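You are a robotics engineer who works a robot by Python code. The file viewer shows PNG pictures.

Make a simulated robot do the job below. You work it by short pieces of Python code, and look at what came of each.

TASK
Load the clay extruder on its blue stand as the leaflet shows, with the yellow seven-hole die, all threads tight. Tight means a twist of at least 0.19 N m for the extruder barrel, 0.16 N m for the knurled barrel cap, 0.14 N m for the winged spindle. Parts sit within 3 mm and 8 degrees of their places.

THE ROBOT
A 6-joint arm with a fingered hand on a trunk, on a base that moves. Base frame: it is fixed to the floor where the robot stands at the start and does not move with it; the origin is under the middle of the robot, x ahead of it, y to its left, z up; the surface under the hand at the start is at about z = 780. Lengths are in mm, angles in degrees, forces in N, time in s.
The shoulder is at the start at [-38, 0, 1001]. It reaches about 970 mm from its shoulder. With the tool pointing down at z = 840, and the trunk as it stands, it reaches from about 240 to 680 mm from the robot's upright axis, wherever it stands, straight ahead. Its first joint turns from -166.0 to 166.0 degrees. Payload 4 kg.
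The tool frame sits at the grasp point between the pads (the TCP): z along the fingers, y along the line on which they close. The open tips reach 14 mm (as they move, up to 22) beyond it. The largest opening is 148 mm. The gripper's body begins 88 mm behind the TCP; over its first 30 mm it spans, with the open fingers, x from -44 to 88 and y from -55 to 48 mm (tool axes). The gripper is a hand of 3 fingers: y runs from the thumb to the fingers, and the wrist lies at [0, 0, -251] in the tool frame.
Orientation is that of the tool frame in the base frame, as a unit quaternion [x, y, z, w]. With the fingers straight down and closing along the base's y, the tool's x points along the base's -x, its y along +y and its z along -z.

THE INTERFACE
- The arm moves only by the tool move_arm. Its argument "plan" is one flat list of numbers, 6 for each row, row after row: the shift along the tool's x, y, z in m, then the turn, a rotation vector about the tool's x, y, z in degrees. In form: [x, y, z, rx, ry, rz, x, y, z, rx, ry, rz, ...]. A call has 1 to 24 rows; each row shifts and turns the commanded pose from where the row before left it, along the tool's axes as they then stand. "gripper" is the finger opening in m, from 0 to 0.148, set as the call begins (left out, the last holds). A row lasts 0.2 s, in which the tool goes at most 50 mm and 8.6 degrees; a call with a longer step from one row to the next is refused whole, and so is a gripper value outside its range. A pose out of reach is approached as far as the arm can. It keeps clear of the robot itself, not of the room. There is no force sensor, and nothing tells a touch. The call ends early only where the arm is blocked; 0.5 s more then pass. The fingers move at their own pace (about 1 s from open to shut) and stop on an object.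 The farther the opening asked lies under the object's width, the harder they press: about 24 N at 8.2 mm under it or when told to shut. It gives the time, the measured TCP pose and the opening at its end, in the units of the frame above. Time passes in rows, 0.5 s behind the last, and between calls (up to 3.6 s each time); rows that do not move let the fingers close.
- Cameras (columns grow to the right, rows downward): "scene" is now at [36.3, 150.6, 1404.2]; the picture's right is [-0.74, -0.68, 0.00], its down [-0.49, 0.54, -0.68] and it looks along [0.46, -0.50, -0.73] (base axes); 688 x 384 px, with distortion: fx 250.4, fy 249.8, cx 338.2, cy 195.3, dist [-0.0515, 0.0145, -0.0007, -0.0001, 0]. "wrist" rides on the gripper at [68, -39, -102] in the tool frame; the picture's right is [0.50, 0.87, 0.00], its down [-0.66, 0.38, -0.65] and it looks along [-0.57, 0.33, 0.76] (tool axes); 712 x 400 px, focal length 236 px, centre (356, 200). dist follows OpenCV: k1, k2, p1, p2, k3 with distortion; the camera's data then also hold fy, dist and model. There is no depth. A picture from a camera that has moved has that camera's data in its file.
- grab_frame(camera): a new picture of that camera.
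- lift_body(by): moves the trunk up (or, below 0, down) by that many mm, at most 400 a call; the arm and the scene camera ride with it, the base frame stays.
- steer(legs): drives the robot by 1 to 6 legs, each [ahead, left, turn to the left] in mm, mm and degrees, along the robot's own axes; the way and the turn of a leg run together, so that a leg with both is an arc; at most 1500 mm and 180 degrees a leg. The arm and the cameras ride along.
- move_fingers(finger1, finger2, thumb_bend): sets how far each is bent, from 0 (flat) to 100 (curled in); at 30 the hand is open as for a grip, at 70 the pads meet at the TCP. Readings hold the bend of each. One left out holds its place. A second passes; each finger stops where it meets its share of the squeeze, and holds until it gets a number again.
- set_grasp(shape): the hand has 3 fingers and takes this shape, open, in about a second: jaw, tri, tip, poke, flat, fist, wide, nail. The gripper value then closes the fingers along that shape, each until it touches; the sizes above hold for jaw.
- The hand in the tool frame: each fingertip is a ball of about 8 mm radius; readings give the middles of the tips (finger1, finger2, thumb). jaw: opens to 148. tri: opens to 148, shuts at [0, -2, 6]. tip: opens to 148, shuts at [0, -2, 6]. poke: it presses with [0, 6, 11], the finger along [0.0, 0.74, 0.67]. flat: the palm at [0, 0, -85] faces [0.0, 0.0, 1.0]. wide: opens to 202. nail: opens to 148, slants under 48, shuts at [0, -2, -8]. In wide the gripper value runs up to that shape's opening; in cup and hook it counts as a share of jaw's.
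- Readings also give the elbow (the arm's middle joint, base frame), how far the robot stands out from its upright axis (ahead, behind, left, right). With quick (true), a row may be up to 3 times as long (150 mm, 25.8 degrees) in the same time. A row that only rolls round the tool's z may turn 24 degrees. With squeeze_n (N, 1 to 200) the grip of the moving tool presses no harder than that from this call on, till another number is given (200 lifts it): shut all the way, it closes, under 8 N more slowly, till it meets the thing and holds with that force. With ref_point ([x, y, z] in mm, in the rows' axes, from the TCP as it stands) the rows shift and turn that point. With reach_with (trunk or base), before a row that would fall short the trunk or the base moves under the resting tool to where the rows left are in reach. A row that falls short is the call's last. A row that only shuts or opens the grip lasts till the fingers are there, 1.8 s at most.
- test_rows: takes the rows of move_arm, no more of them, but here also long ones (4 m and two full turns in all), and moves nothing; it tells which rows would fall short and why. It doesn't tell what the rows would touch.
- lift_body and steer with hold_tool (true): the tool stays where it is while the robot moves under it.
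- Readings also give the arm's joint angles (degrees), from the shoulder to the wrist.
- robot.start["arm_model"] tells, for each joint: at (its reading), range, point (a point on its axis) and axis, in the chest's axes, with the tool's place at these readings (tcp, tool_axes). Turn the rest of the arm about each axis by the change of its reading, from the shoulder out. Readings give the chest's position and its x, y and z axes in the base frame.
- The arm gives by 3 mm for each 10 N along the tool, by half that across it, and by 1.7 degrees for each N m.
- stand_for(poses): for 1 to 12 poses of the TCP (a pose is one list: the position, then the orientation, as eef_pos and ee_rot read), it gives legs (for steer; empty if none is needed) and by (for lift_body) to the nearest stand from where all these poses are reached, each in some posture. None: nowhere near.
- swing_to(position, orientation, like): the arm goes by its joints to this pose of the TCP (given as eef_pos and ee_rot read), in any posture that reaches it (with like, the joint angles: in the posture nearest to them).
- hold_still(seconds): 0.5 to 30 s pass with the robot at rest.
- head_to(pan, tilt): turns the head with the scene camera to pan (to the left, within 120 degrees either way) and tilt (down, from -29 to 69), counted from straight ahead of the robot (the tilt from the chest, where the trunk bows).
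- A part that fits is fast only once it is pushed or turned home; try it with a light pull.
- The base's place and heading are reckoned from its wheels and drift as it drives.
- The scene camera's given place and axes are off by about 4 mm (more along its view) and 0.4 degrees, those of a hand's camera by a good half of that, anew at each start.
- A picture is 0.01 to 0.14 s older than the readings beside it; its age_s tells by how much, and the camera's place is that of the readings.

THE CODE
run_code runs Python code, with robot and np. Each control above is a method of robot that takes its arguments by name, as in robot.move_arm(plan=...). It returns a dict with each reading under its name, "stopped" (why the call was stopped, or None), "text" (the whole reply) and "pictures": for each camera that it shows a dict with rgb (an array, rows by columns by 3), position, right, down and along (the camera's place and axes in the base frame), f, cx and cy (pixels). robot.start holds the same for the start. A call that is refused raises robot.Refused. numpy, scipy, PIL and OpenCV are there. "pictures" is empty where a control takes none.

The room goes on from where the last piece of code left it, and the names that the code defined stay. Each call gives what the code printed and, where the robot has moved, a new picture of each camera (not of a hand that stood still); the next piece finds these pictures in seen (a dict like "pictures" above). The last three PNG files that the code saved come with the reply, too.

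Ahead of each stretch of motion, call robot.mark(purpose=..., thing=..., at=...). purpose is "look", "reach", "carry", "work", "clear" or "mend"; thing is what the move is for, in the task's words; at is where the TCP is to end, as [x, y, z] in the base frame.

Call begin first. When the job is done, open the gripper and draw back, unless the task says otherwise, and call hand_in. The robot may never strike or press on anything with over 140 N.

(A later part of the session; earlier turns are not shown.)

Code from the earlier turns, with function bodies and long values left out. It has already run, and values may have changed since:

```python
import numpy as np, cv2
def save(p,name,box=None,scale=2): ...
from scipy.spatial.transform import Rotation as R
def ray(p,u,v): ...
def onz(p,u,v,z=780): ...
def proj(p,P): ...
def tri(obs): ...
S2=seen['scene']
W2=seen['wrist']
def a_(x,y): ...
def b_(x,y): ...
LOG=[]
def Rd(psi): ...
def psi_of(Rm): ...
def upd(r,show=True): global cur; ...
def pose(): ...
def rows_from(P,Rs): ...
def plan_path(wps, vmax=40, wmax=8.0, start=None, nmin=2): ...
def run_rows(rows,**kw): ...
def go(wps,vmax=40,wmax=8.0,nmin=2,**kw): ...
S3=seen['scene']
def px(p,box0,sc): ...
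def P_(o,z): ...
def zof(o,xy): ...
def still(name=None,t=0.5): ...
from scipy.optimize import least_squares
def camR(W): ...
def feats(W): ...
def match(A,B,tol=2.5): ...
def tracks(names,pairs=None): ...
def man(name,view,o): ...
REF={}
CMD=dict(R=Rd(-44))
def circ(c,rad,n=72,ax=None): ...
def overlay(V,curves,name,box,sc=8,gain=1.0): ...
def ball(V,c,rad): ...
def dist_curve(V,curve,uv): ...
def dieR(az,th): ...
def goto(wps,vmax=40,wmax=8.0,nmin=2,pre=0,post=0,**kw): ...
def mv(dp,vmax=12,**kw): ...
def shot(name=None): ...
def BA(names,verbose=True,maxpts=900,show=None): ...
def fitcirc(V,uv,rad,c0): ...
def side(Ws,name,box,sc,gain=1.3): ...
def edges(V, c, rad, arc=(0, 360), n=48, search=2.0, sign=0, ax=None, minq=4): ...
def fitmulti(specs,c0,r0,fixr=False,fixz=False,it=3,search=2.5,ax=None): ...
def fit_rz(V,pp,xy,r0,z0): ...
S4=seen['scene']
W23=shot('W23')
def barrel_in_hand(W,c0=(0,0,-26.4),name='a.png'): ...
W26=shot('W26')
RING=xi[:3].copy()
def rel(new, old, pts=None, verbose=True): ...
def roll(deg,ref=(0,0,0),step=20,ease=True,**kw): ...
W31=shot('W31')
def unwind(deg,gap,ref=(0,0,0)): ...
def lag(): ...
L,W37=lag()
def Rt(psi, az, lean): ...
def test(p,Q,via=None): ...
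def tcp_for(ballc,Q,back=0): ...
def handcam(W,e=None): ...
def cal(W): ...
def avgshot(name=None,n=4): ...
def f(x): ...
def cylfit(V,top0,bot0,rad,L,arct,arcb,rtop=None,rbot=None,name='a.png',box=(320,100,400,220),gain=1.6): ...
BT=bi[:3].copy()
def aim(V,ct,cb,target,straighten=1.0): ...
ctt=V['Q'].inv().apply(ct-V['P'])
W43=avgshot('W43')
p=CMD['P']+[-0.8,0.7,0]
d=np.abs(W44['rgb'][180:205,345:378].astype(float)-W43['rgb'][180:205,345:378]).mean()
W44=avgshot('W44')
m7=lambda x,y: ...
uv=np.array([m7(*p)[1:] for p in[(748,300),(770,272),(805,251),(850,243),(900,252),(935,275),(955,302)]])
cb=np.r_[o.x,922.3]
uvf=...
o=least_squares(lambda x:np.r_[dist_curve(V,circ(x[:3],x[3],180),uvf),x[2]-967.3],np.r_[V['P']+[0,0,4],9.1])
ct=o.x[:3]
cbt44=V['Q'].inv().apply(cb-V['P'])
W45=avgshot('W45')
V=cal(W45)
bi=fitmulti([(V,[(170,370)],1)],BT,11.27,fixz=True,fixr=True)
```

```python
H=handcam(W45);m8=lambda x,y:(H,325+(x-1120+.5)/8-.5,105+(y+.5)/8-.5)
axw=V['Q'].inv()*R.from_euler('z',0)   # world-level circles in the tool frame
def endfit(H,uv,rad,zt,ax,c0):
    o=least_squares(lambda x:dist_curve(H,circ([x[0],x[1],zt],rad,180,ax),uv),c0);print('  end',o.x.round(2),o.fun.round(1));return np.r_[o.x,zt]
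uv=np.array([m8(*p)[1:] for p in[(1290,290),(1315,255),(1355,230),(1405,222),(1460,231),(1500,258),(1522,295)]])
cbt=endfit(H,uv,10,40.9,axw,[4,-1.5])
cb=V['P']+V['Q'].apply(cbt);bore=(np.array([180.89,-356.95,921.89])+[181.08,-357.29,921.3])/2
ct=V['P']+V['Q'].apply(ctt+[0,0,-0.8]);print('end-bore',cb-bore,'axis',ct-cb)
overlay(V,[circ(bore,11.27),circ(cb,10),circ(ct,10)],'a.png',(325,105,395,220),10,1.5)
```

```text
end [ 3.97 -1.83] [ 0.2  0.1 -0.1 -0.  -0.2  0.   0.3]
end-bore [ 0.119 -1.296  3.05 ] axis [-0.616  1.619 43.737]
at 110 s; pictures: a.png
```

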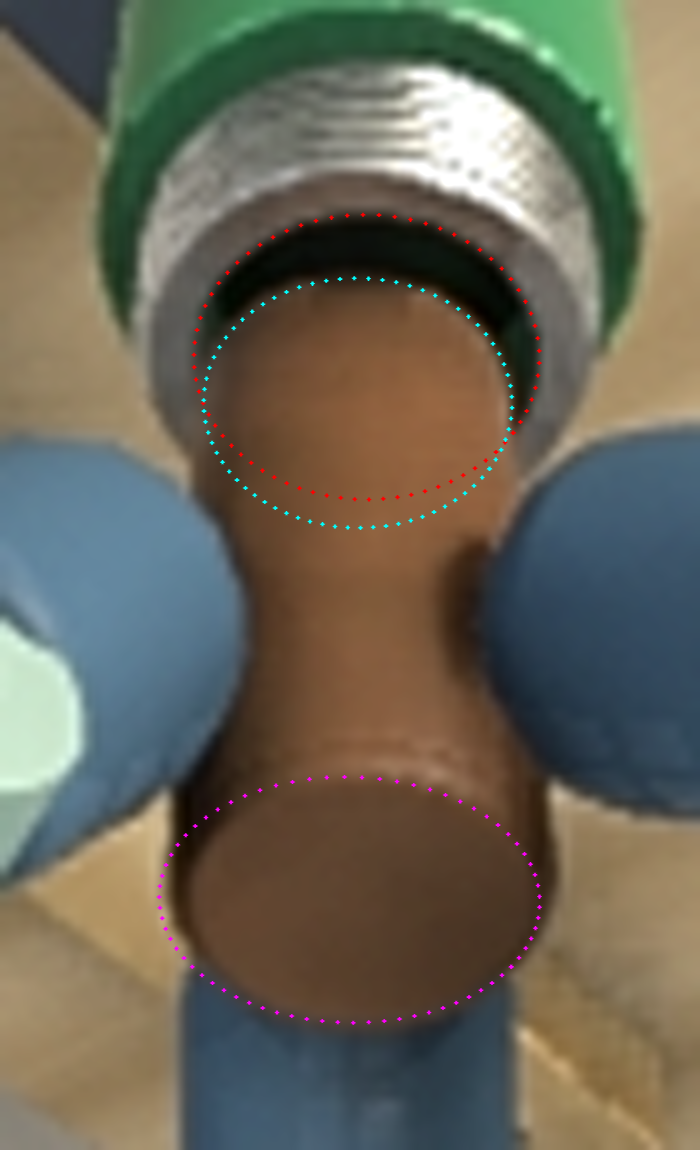

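```python
p,Q=aim(V,ct+[0.5,0.3,0],cb,bore+[-0.2,0.4,3.0])
robot.mark(purpose="carry",thing="clay slug",at=[float(p[0]),float(p[1]),938])
r=goto([(p,Q),(p+[0,0,-5.5],Q)],vmax=1.8,wmax=1.2)
W46=avgshot('W46');V=cal(W46);print(V['P'])
side([W45,W46],'a.png',(325,105,395,220),8,1.5)
```

```text
t 112.5 pos [179.9, -355.2, 959.9] psi -91.65 zax [0.0558, -0.1265, -0.9904] gap 16.2 j [19.4, -2.8, 0.0, 115.3, 4.4, 48.9, -63.5] stop None # 0
   tips [[13.9, 7.7, 6.0], [-14.3, 7.8, 7.2], [0.2, -16.0, 5.8]] bend [66.0, 66.0, 66.0]
   cmd [ 180.15 -355.59  960.21]
[ 179.592 -355.35   960.021]
at 113 s; pictures: scene, wrist, a.png
```

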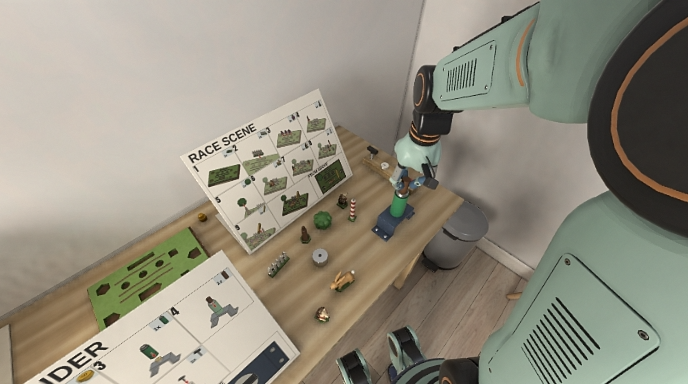

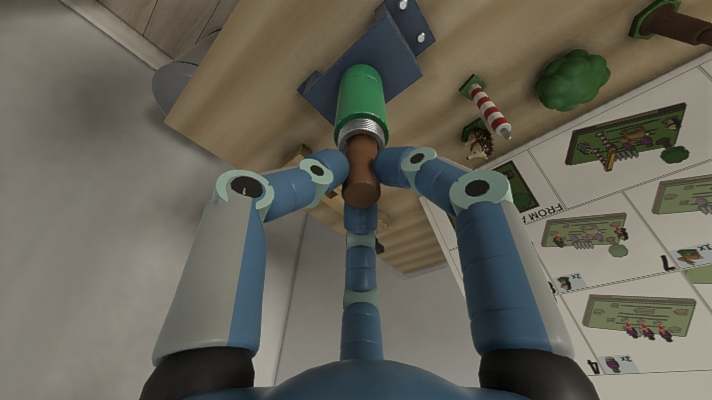

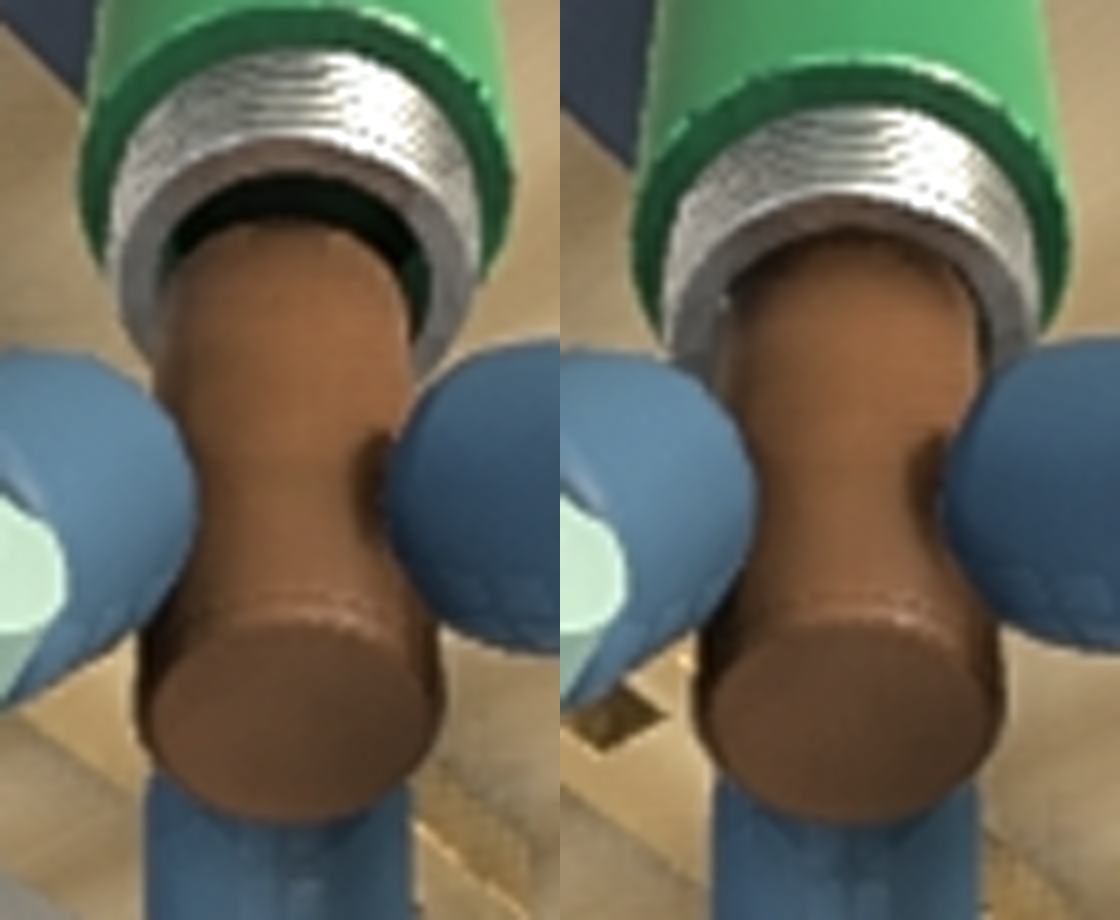

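```python
r=mv([0.5,-0.3,-21.5],vmax=4)
W47=shot('W47');V=cal(W47);print(V['P'])
side([W46,W47],'a.png',(325,105,395,220),8,1.5)
```

```text
t 114.0 pos [181.7, -355.0, 938.2] psi -91.65 zax [0.0572, -0.1279, -0.9901] gap 16.3 j [19.1, -1.0, 0.0, 117.0, 4.5, 45.4, -63.5] stop None # 0
   tips [[13.9, 7.7, 6.0], [-14.3, 7.8, 7.2], [0.2, -16.0, 5.8]] bend [66.0, 66.0, 66.0]
   cmd [ 180.65 -355.89  938.71]
[ 181.128 -355.475  937.711]
at 114 s; pictures: scene, wrist, a.png
```

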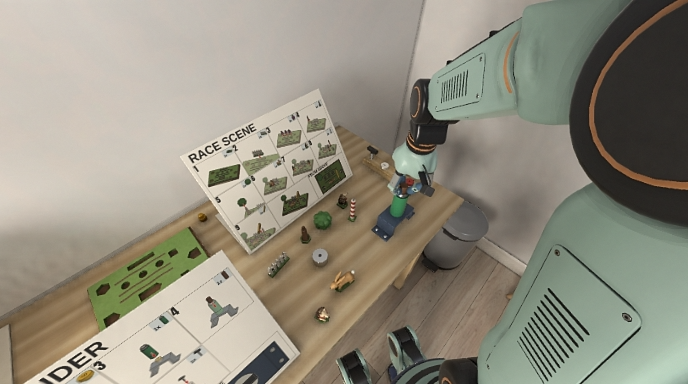

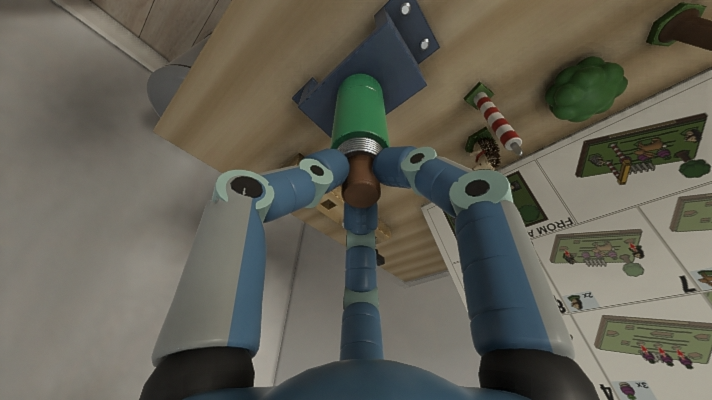

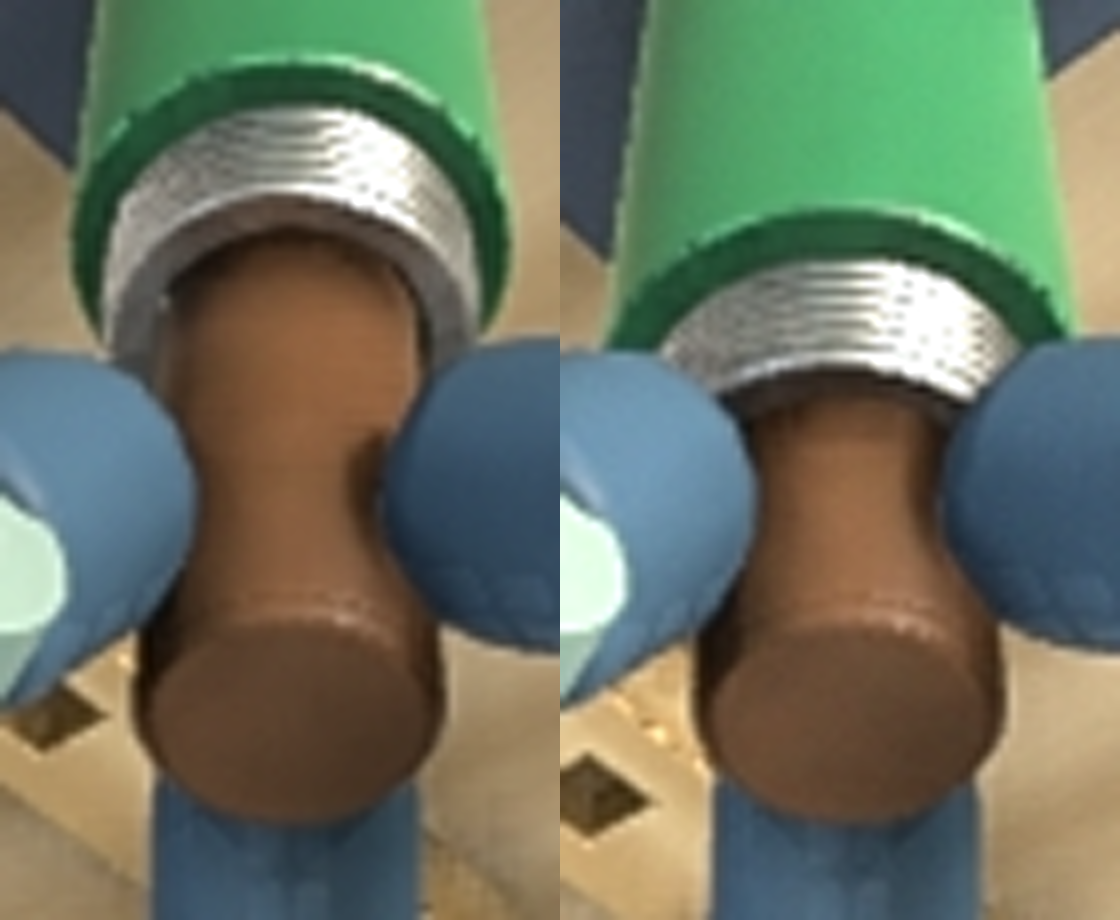

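```python
robot.mark(purpose="clear",thing="clay slug",at=[181,-355.5,938])
r=run_rows([[0]*6],gripper=0.032)
W48=avgshot('W48')
save(np.clip(W48['rgb']*1.6,0,255).astype(np.uint8),'a.png',(315,110,405,220),9)
S5=np.mean([robot.grab_frame(camera='scene')['pictures']['scene']['rgb'].astype(float) for _ in range(4)],0).astype(np.uint8)
save(S5,'b.png',(160,145,270,265),9)
```

```text
t 115.1 pos [181.7, -355.2, 938.2] psi -91.65 zax [0.0558, -0.1265, -0.9904] gap 32.8 j [19.1, -1.0, 0.0, 117.1, 4.5, 45.4, -63.5] stop None # 0
   tips [[21.2, 13.3, 5.3], [-21.2, 12.6, 5.7], [0.0, -23.9, 6.5]] bend [61.0, 61.0, 61.0]
at 115 s; pictures: scene, wrist, a.png, b.png
```

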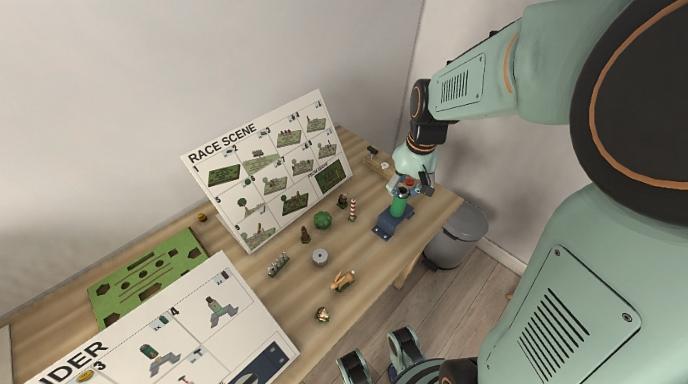

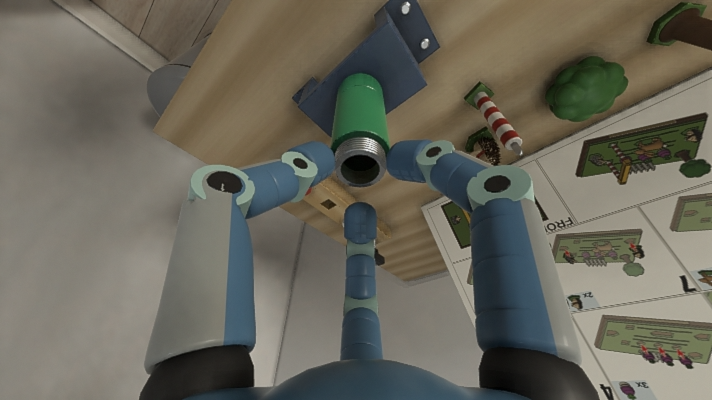

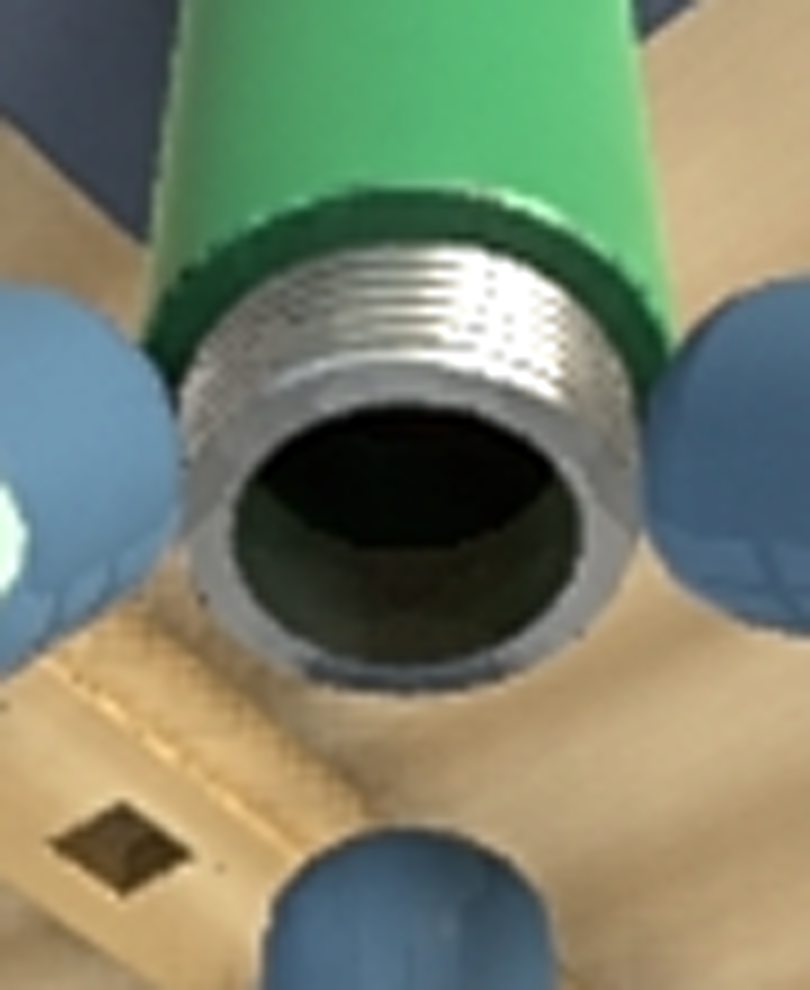

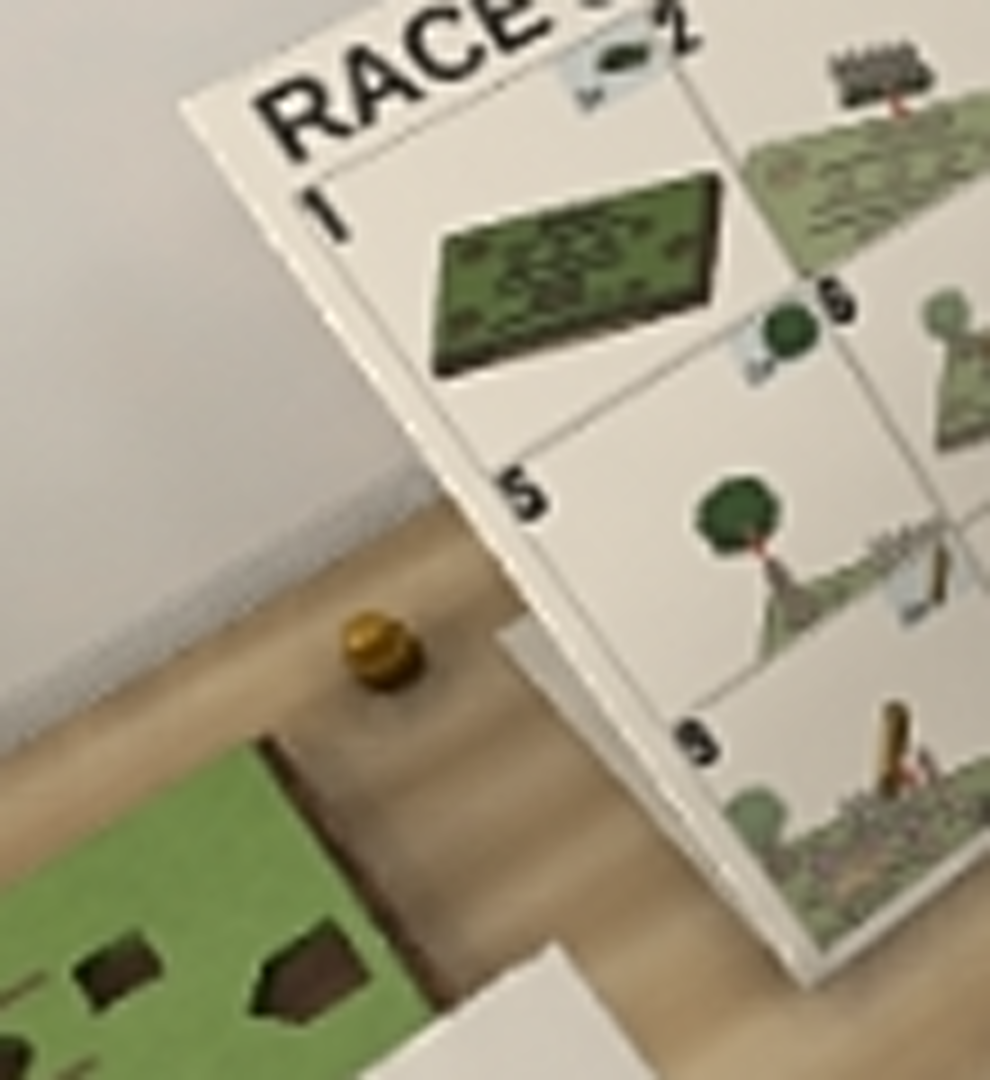

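```python
B=BA(['W2','W18','W21','W22','W23','W24','W26','W29','W31'],show=0)
save(np.clip(W23['rgb']*1.3,0,255).astype(np.uint8),'a.png',(230,220,510,380),5)
save(np.clip(W2['rgb']*1.3,0,255).astype(np.uint8),'b.png',(560,20,712,320),4)
save(np.clip(W31['rgb']*1.3,0,255).astype(np.uint8),'c.png',(220,280,400,400),6)
```

```text
ext [-1.74 -2.06  4.    0.09 -0.15  0.06] given [-0.22 -0.82  0.67  0.05  0.06  0.08] pts 903 med err px 0.11 prior chi2 39 120
  scr1 [ 188.97 -295.42  786.78]
  scr2 [ 218.2  -306.96  788.56]
  footA [ 129.76 -410.54  783.84]
at 115 s; pictures: a.png, b.png, c.png
```

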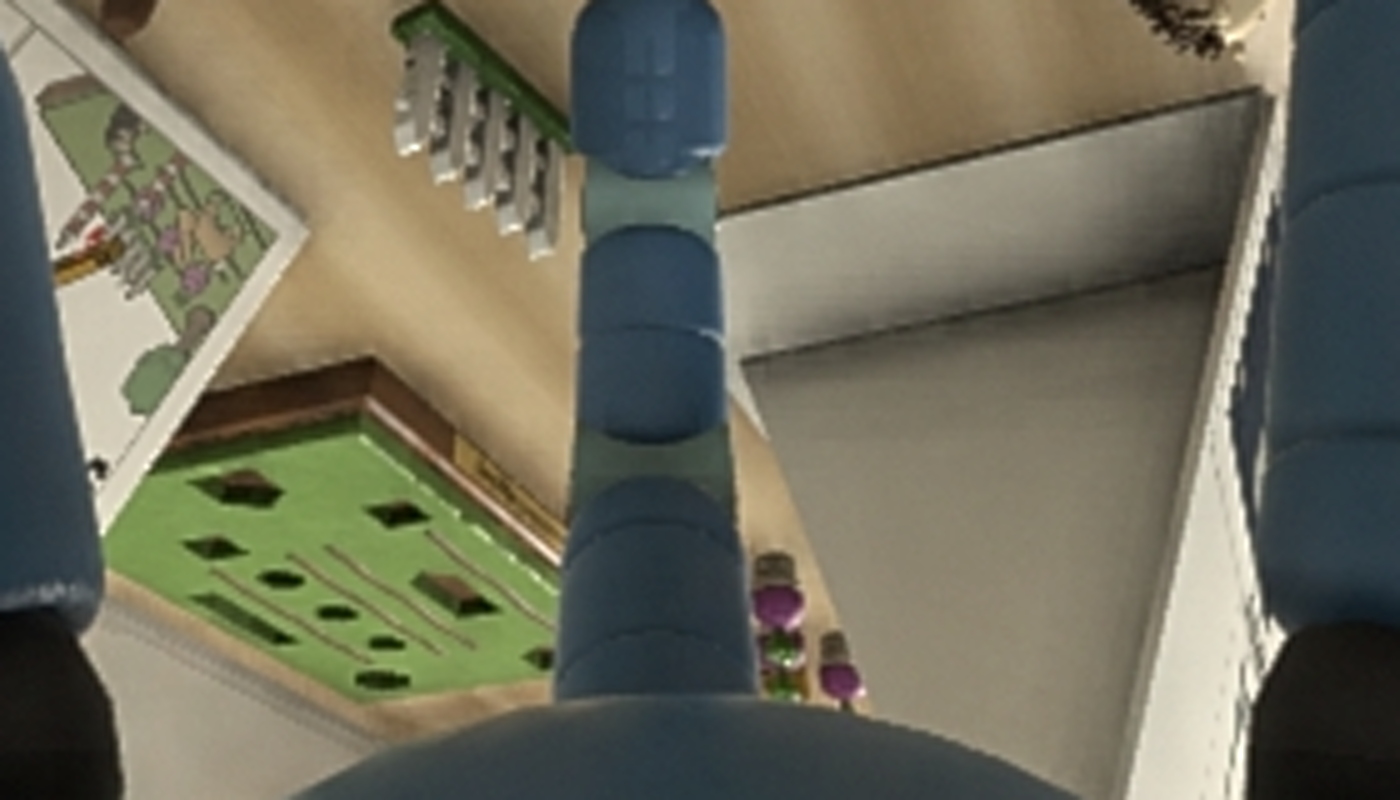

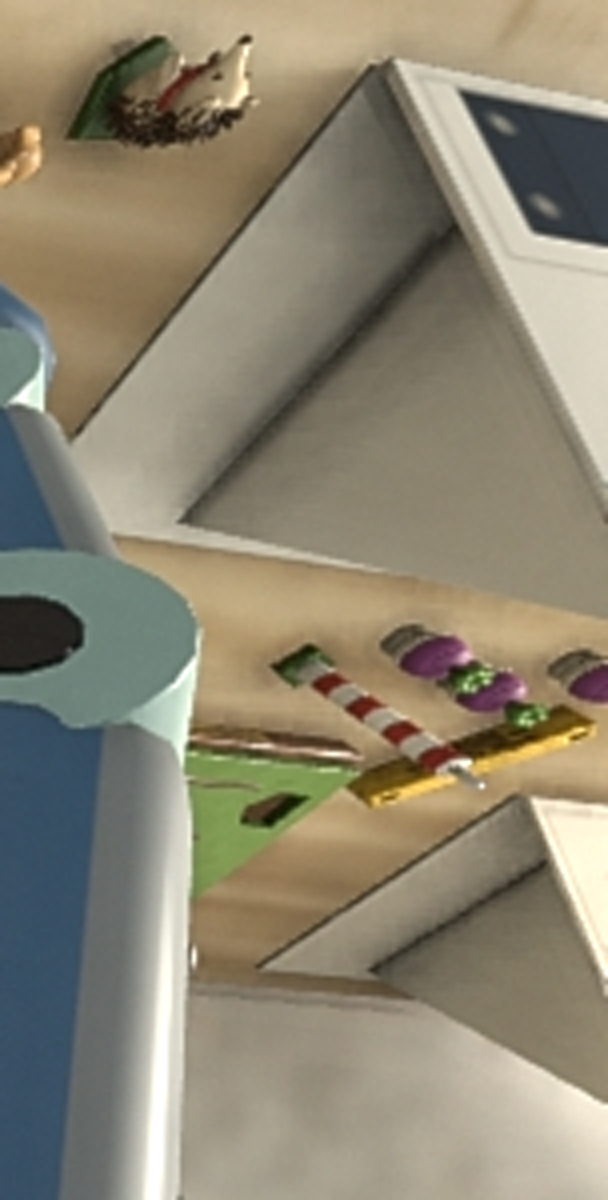

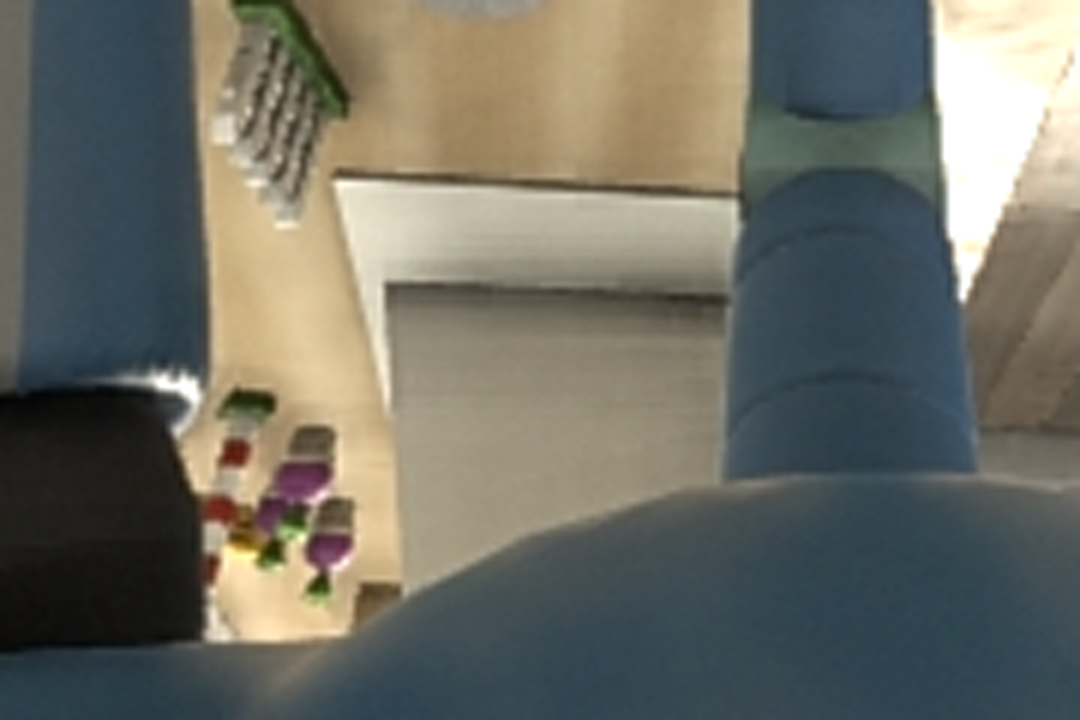

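```python
q23=px(REF['W23'],(230,220),5);q2=px(REF['W2'],(560,20),4)
S2x=dict(S2);s9=lambda x,y:(160+(x+.5)/9-.5,145+(y+.5)/9-.5)
raceBL=P_(q23(305,230),782);clayBR=P_(q23(1262,88),781);clayBR2=P_(q2(385,60),782);boardc=P_(q23(373,357),780.5)
print(raceBL,clayBR,clayBR2,boardc)
K=[(a_(749,588)[1:],RING),(a_(748,337)[1:],[222.8,-528.8,812]),(a_(362,705)[1:],[295.5,-227.7,871]),(a_(211,912)[1:],[326.3,-159.4,808]),(a_(524,122)[1:],[370.3,-622.7,827]),
   (a_(606,734)[1:],[218.2,-307,787]),(a_(667,780)[1:],[189,-295.4,787]),(a_(441,347)[1:],[365.4,-487.3,781]),(s9(807,985),raceBL),((299.5,353.5),(clayBR+clayBR2)/2)]
def scam(x):
    Q=R.from_rotvec(x[3:],degrees=True);d=dict(S2);d['position']=S2['position']+x[:3]
    for k in('right','down','along'): d[k]=Q.apply(S2[k])
    return d
o=least_squares(lambda x:np.r_[np.ravel([proj(scam(x),X)[0]-uv for uv,X in K])/0.4,x[:3]/4,x[3:]/0.4],np.zeros(6));print(o.x,(o.fun[:20]*.4).round(1))
SC=scam(o.x)
raceBR=np.array([365.4,-487.3,781]);tv=(raceBR-raceBL);tv[2]=0;tv/=np.linalg.norm(tv);nv_=np.array([-tv[1],tv[0],0]);print(tv,nv_,np.degrees(np.arctan2(nv_[1],nv_[0])))
def NT(P): return np.array([np.dot(P,nv_),np.dot(P,tv),P[2]]).round(1)
def fromNT(n,t,z): return n*nv_+t*tv+[0,0,z]
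PI0=onz(SC,*s9(387,662),781)
for n,P in dict(raceBL=raceBL,raceBR=raceBR,raceTL=onz(SC,*s9(180,100),1043),racefoot=onz(SC,*s9(497,637),782),piston=PI0,pistontop=onz(SC,*s9(369,637),803),clayBR=clayBR,clayTR=onz(SC,221.5,250.5,1043),
    back1=onz(SC,*s9(440,490),780),back2=onz(SC,*s9(0,765),780),wall1=onz(SC,*s9(420,470),780),board=onz(SC,*s9(255,738),795),boardc=boardc,edge=onz(SC,464,199,780),edge2=onz(SC,299,384,780),ring=RING).items(): print(n,P.round(1),NT(P))
print('TL tri',tri([(SC,*s9(180,100)),(REF['W2'],520,334)]))
```

```text
[511.82 -91.53 782.  ] [271.472  52.854 781.   ] [270.934  56.304 782.   ] [562.441 -27.689 780.5  ]
[-0.546 -0.932  3.499  0.1    0.021 -0.353] [ 0.2  0.2  0.3 -0.   0.1  0.1  0.1  0.   0.5 -0.3  0.4 -0.4  0.2 -0.3
 -0.5  0.9 -1.1  0.7  0.  -0.8]
[-0.347 -0.938  0.   ] [ 0.938 -0.347  0.   ] -20.30259031781311
raceBL [511.8 -91.5 782. ] [511.8 -91.7 782. ]
raceBR [ 365.4 -487.3  781. ] [511.8 330.2 781. ]
raceTL [ 651.9 -147.5 1043. ] [ 662.5  -87.9 1043. ]
racefoot [ 686.5 -157.7  782. ] [698.6 -90.3 782. ]
piston [ 715.  -134.5  781. ] [ 717.2 -122.   781. ]
pistontop [ 708.3 -131.7  803. ] [ 710.  -122.2  803. ]
clayBR [271.5  52.9 781. ] [ 236.3 -143.8  781. ]
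clayTR [ 409.5   -2.9 1043. ] [ 385.  -139.4 1043. ]
back1 [ 752.3 -201.1  780. ] [775.3 -72.4 780. ]
back2 [806.1 -49.3 780. ] [ 773.1 -233.5  780. ]
wall1 [ 765.7 -205.4  780. ] [789.4 -73.  780. ]
board [721.1 -88.4 795. ] [ 707.  -167.4  795. ]
boardc [562.4 -27.7 780.5] [ 537.1 -169.2  780.5]
edge [  -7.  -533.7  780. ] [178.6 503.  780. ]
edge2 [245.3 104.  780. ] [ 194.  -182.6  780. ]
ring [ 181.9 -356.9  843. ] [294.4 271.7 843. ]
TL tri (array([ 691.264, -168.017, 1020.243]), [array([-0.9, -2.4]), array([ 0.3, -3.1])])
at 115 s; pictures: none, as the robot has not moved
```

```python
save(np.clip(W26['rgb']*1.5,0,255).astype(np.uint8),'a.png',(450,0,712,320),4)
save(np.clip(W31['rgb']*1.5,0,255).astype(np.uint8),'b.png',(420,90,712,400),4)
Sx=[l['pictures']['scene'] for l in LOG] if False else None
save(np.clip(W37['rgb']*1.5,0,255).astype(np.uint8),'c.png',(0,60,280,380),4)
```

```text
at 115 s; pictures: a.png, b.png, c.png
```

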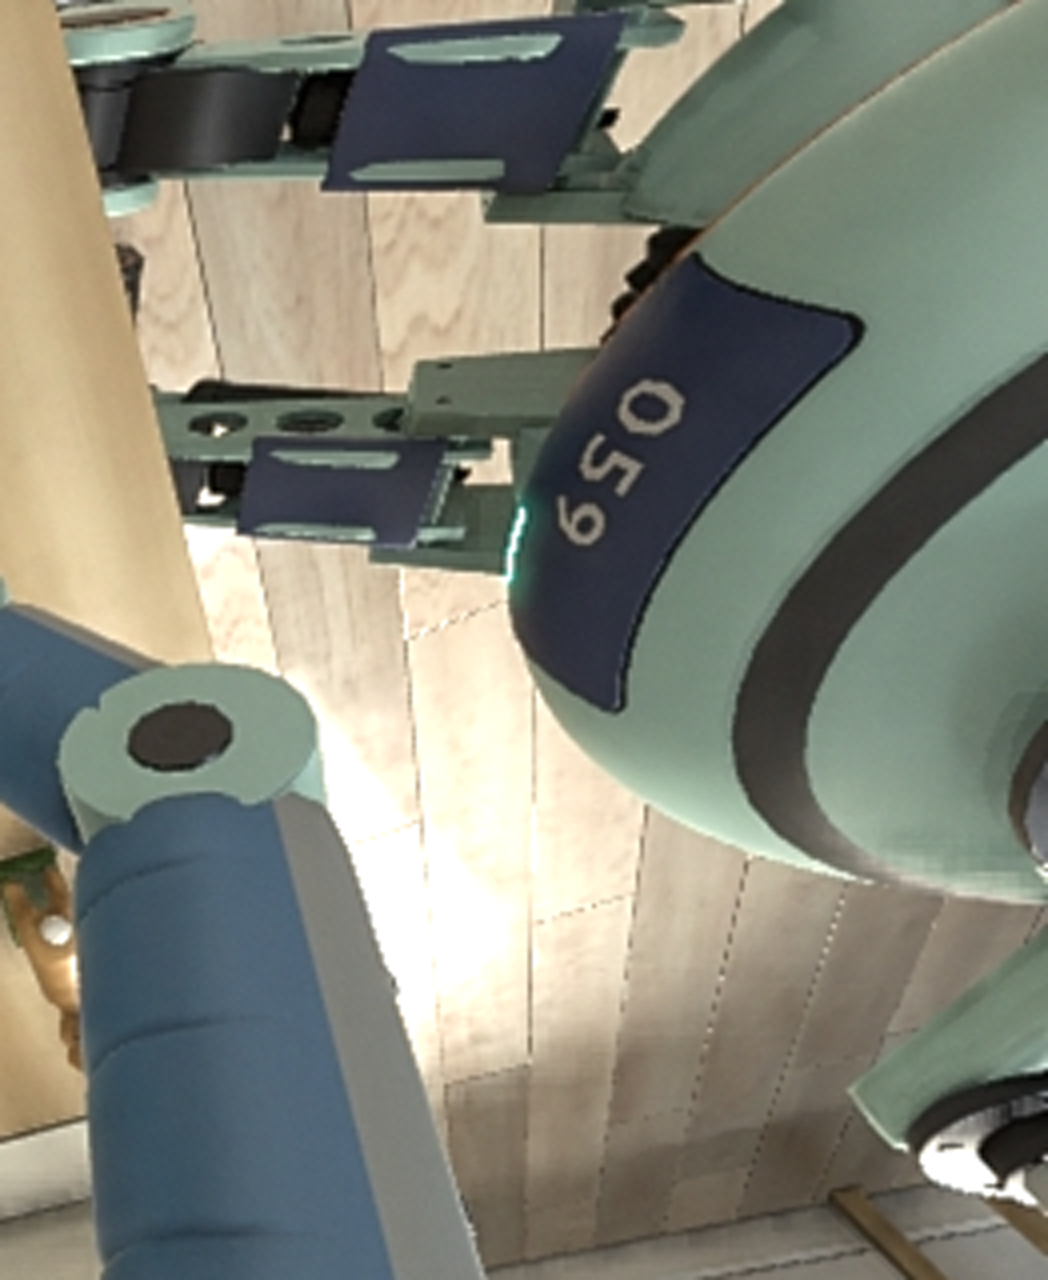

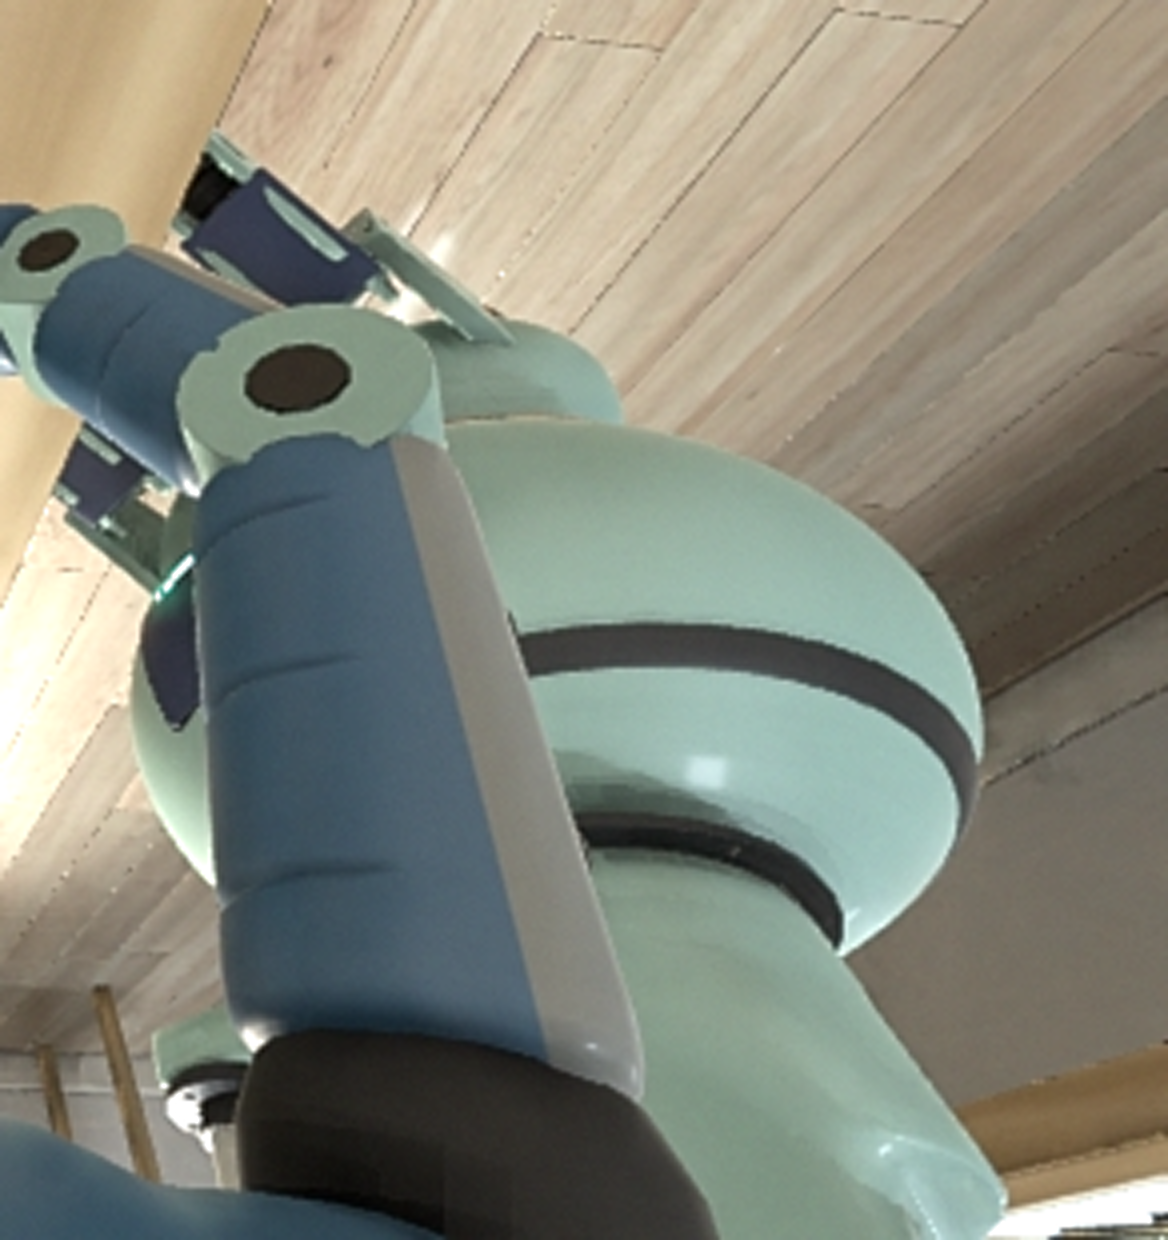

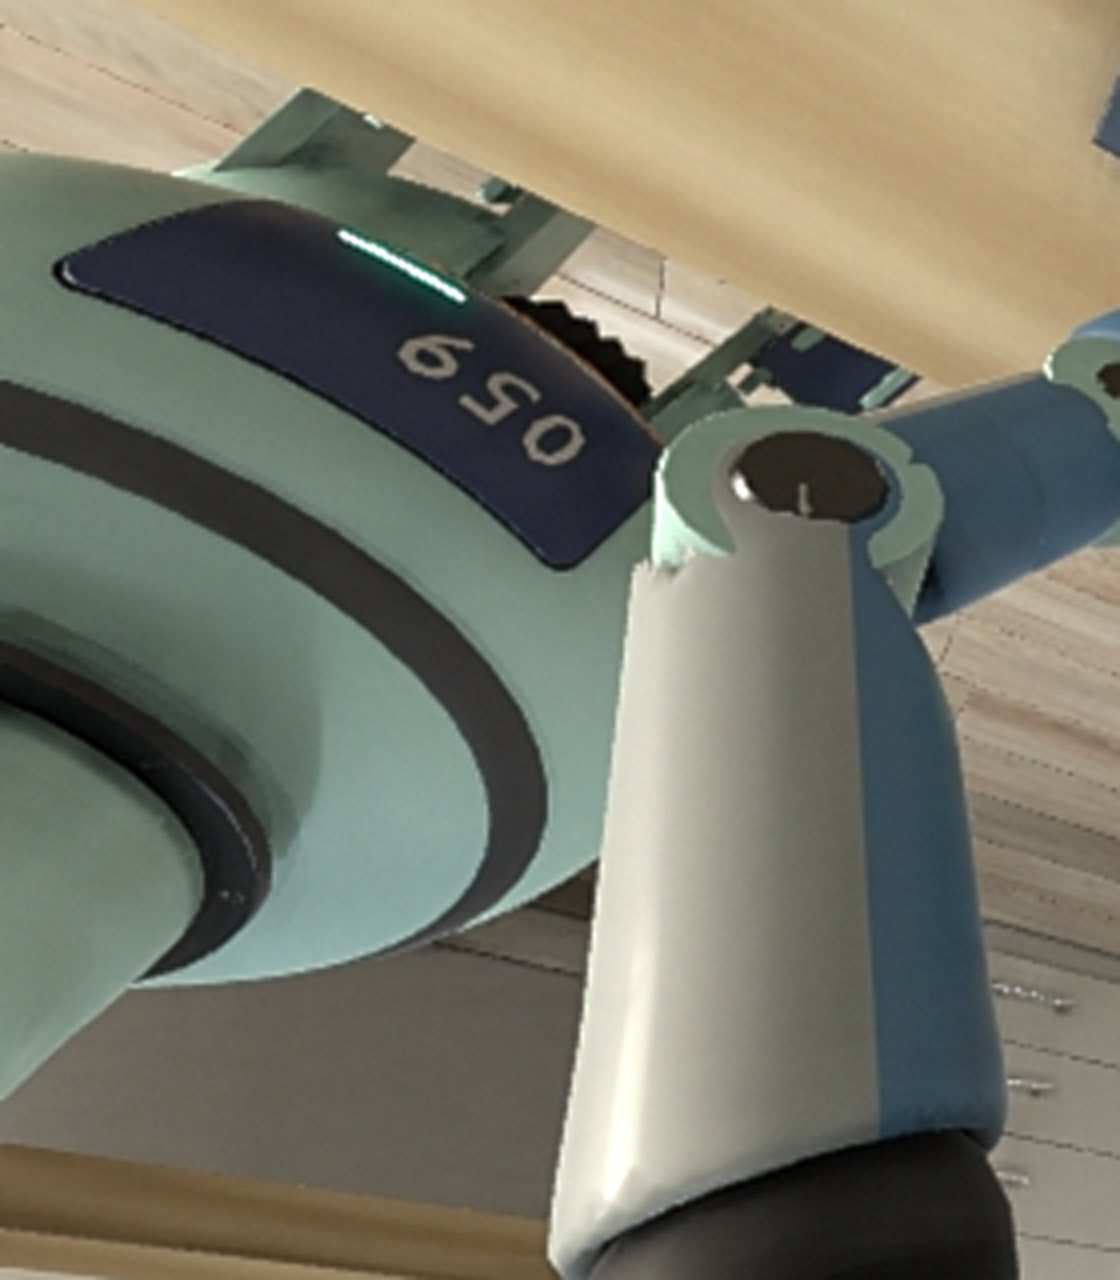

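```python
A=px(REF['W26'],(450,0),4);C=px(cal(W37),(0,60),4)
for n,o_ in dict(led1=[A(520,508),C(463,298)],led2=[A(510,580),C(342,233)],zero=[A(652,407),C(553,440)],cornerL=[A(620,708),C(58,272)],cornerR=[A(862,325),C(563,568)]).items():
    X,e=tri(o_);print(n,X.round(0),NT(X),e)
print('edge',NT(P_(A(55,0),780)),NT(P_(A(210,655),780)),NT(P_(C(130,0),780)))
# knuckle radius: side discs lie about 11 mm off the finger's plane
H=handcam(W48)
def onplane(u,v,az,off):
    o_,d=ray(H,u,v);rd=np.array([np.cos(az),np.sin(az),0]);nn=np.array([-rd[1],rd[0],0]);nn*=np.sign(nn@o_)
    X=o_+d*(off-nn@o_)/(nn@d);return (X@rd).round(1),X[2].round(1)
print('gap33 f1 knuckle',onplane(493,184,np.radians(30),11),'dip',onplane(433,152,np.radians(30),10),'outer',onplane(533,184,np.radians(30),11),'base',onplane(520,350,np.radians(30),11))
print('open knuckle',onplane(563,179,np.radians(30),11),onplane(540,114,np.radians(30),10))
```

```text
led1 [ 40. -26. 671.] [ 46.5  10.2 671.4] [array([0.2, 0.1]), array([ 0.3, -0.1])]
led2 [ 56.  10. 667.] [ 48.8 -28.5 667.2] [array([0., 0.]), array([ 0., -0.])]
zero [  6. -63. 703.] [ 27.   56.9 702.6] [array([-0.1, -0.1]), array([-0.1,  0. ])]
cornerL [ 67.  27. 733.] [ 53.3 -48.2 732.9] [array([-0.1, -0.1]), array([-0.2,  0. ])]
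cornerR [-28. -75. 734.] [  0.   79.4 734.4] [array([-0.2, -0.1]), array([-0.2,  0.1])]
edge [184.3 288.1 780. ] [191.1 107.6 780. ] [191.5  30.  780. ]
gap33 f1 knuckle (np.float64(51.0), np.float64(-41.3)) dip (np.float64(40.0), np.float64(-10.8)) outer (np.float64(59.1), np.float64(-46.7)) base (np.float64(38.2), np.float64(-83.2))
open knuckle (np.float64(65.1), np.float64(-48.5)) (np.float64(76.4), np.float64(-16.9))
at 115 s; pictures: none, as the robot has not moved
```

```python
def withrgb(V,rgb): d=dict(V);d['rgb']=rgb;return d
wr=np.array([293,-228,901+251.]);V=withrgb(SC,S4['rgb'])
overlay(V,[circ(wr,50),circ(wr-[0,0,60],40),circ(wr-[0,0,110],40),[wr]],'a.png',(280,50,480,230),5,1.3)
wr=np.array([225,-531.5,882.5+251.]);V=withrgb(SC,S3['rgb'])
overlay(V,[circ(wr,50),circ(wr-[0,0,60],40),circ(wr-[0,0,110],40),[wr]],'b.png',(370,30,490,160),7,1.3)
wr=np.array([197.5,-380,1107.5+251.]);V=withrgb(SC,S2['rgb'])
overlay(V,[circ(wr-[0,0,60],40),circ(wr-[0,0,110],40),circ(wr-[0,0,160],50),circ(wr-[0,0,155],100)],'c.png',(360,0,560,160),5,1.3)
```

```text
at 115 s; pictures: a.png, b.png, c.png
```

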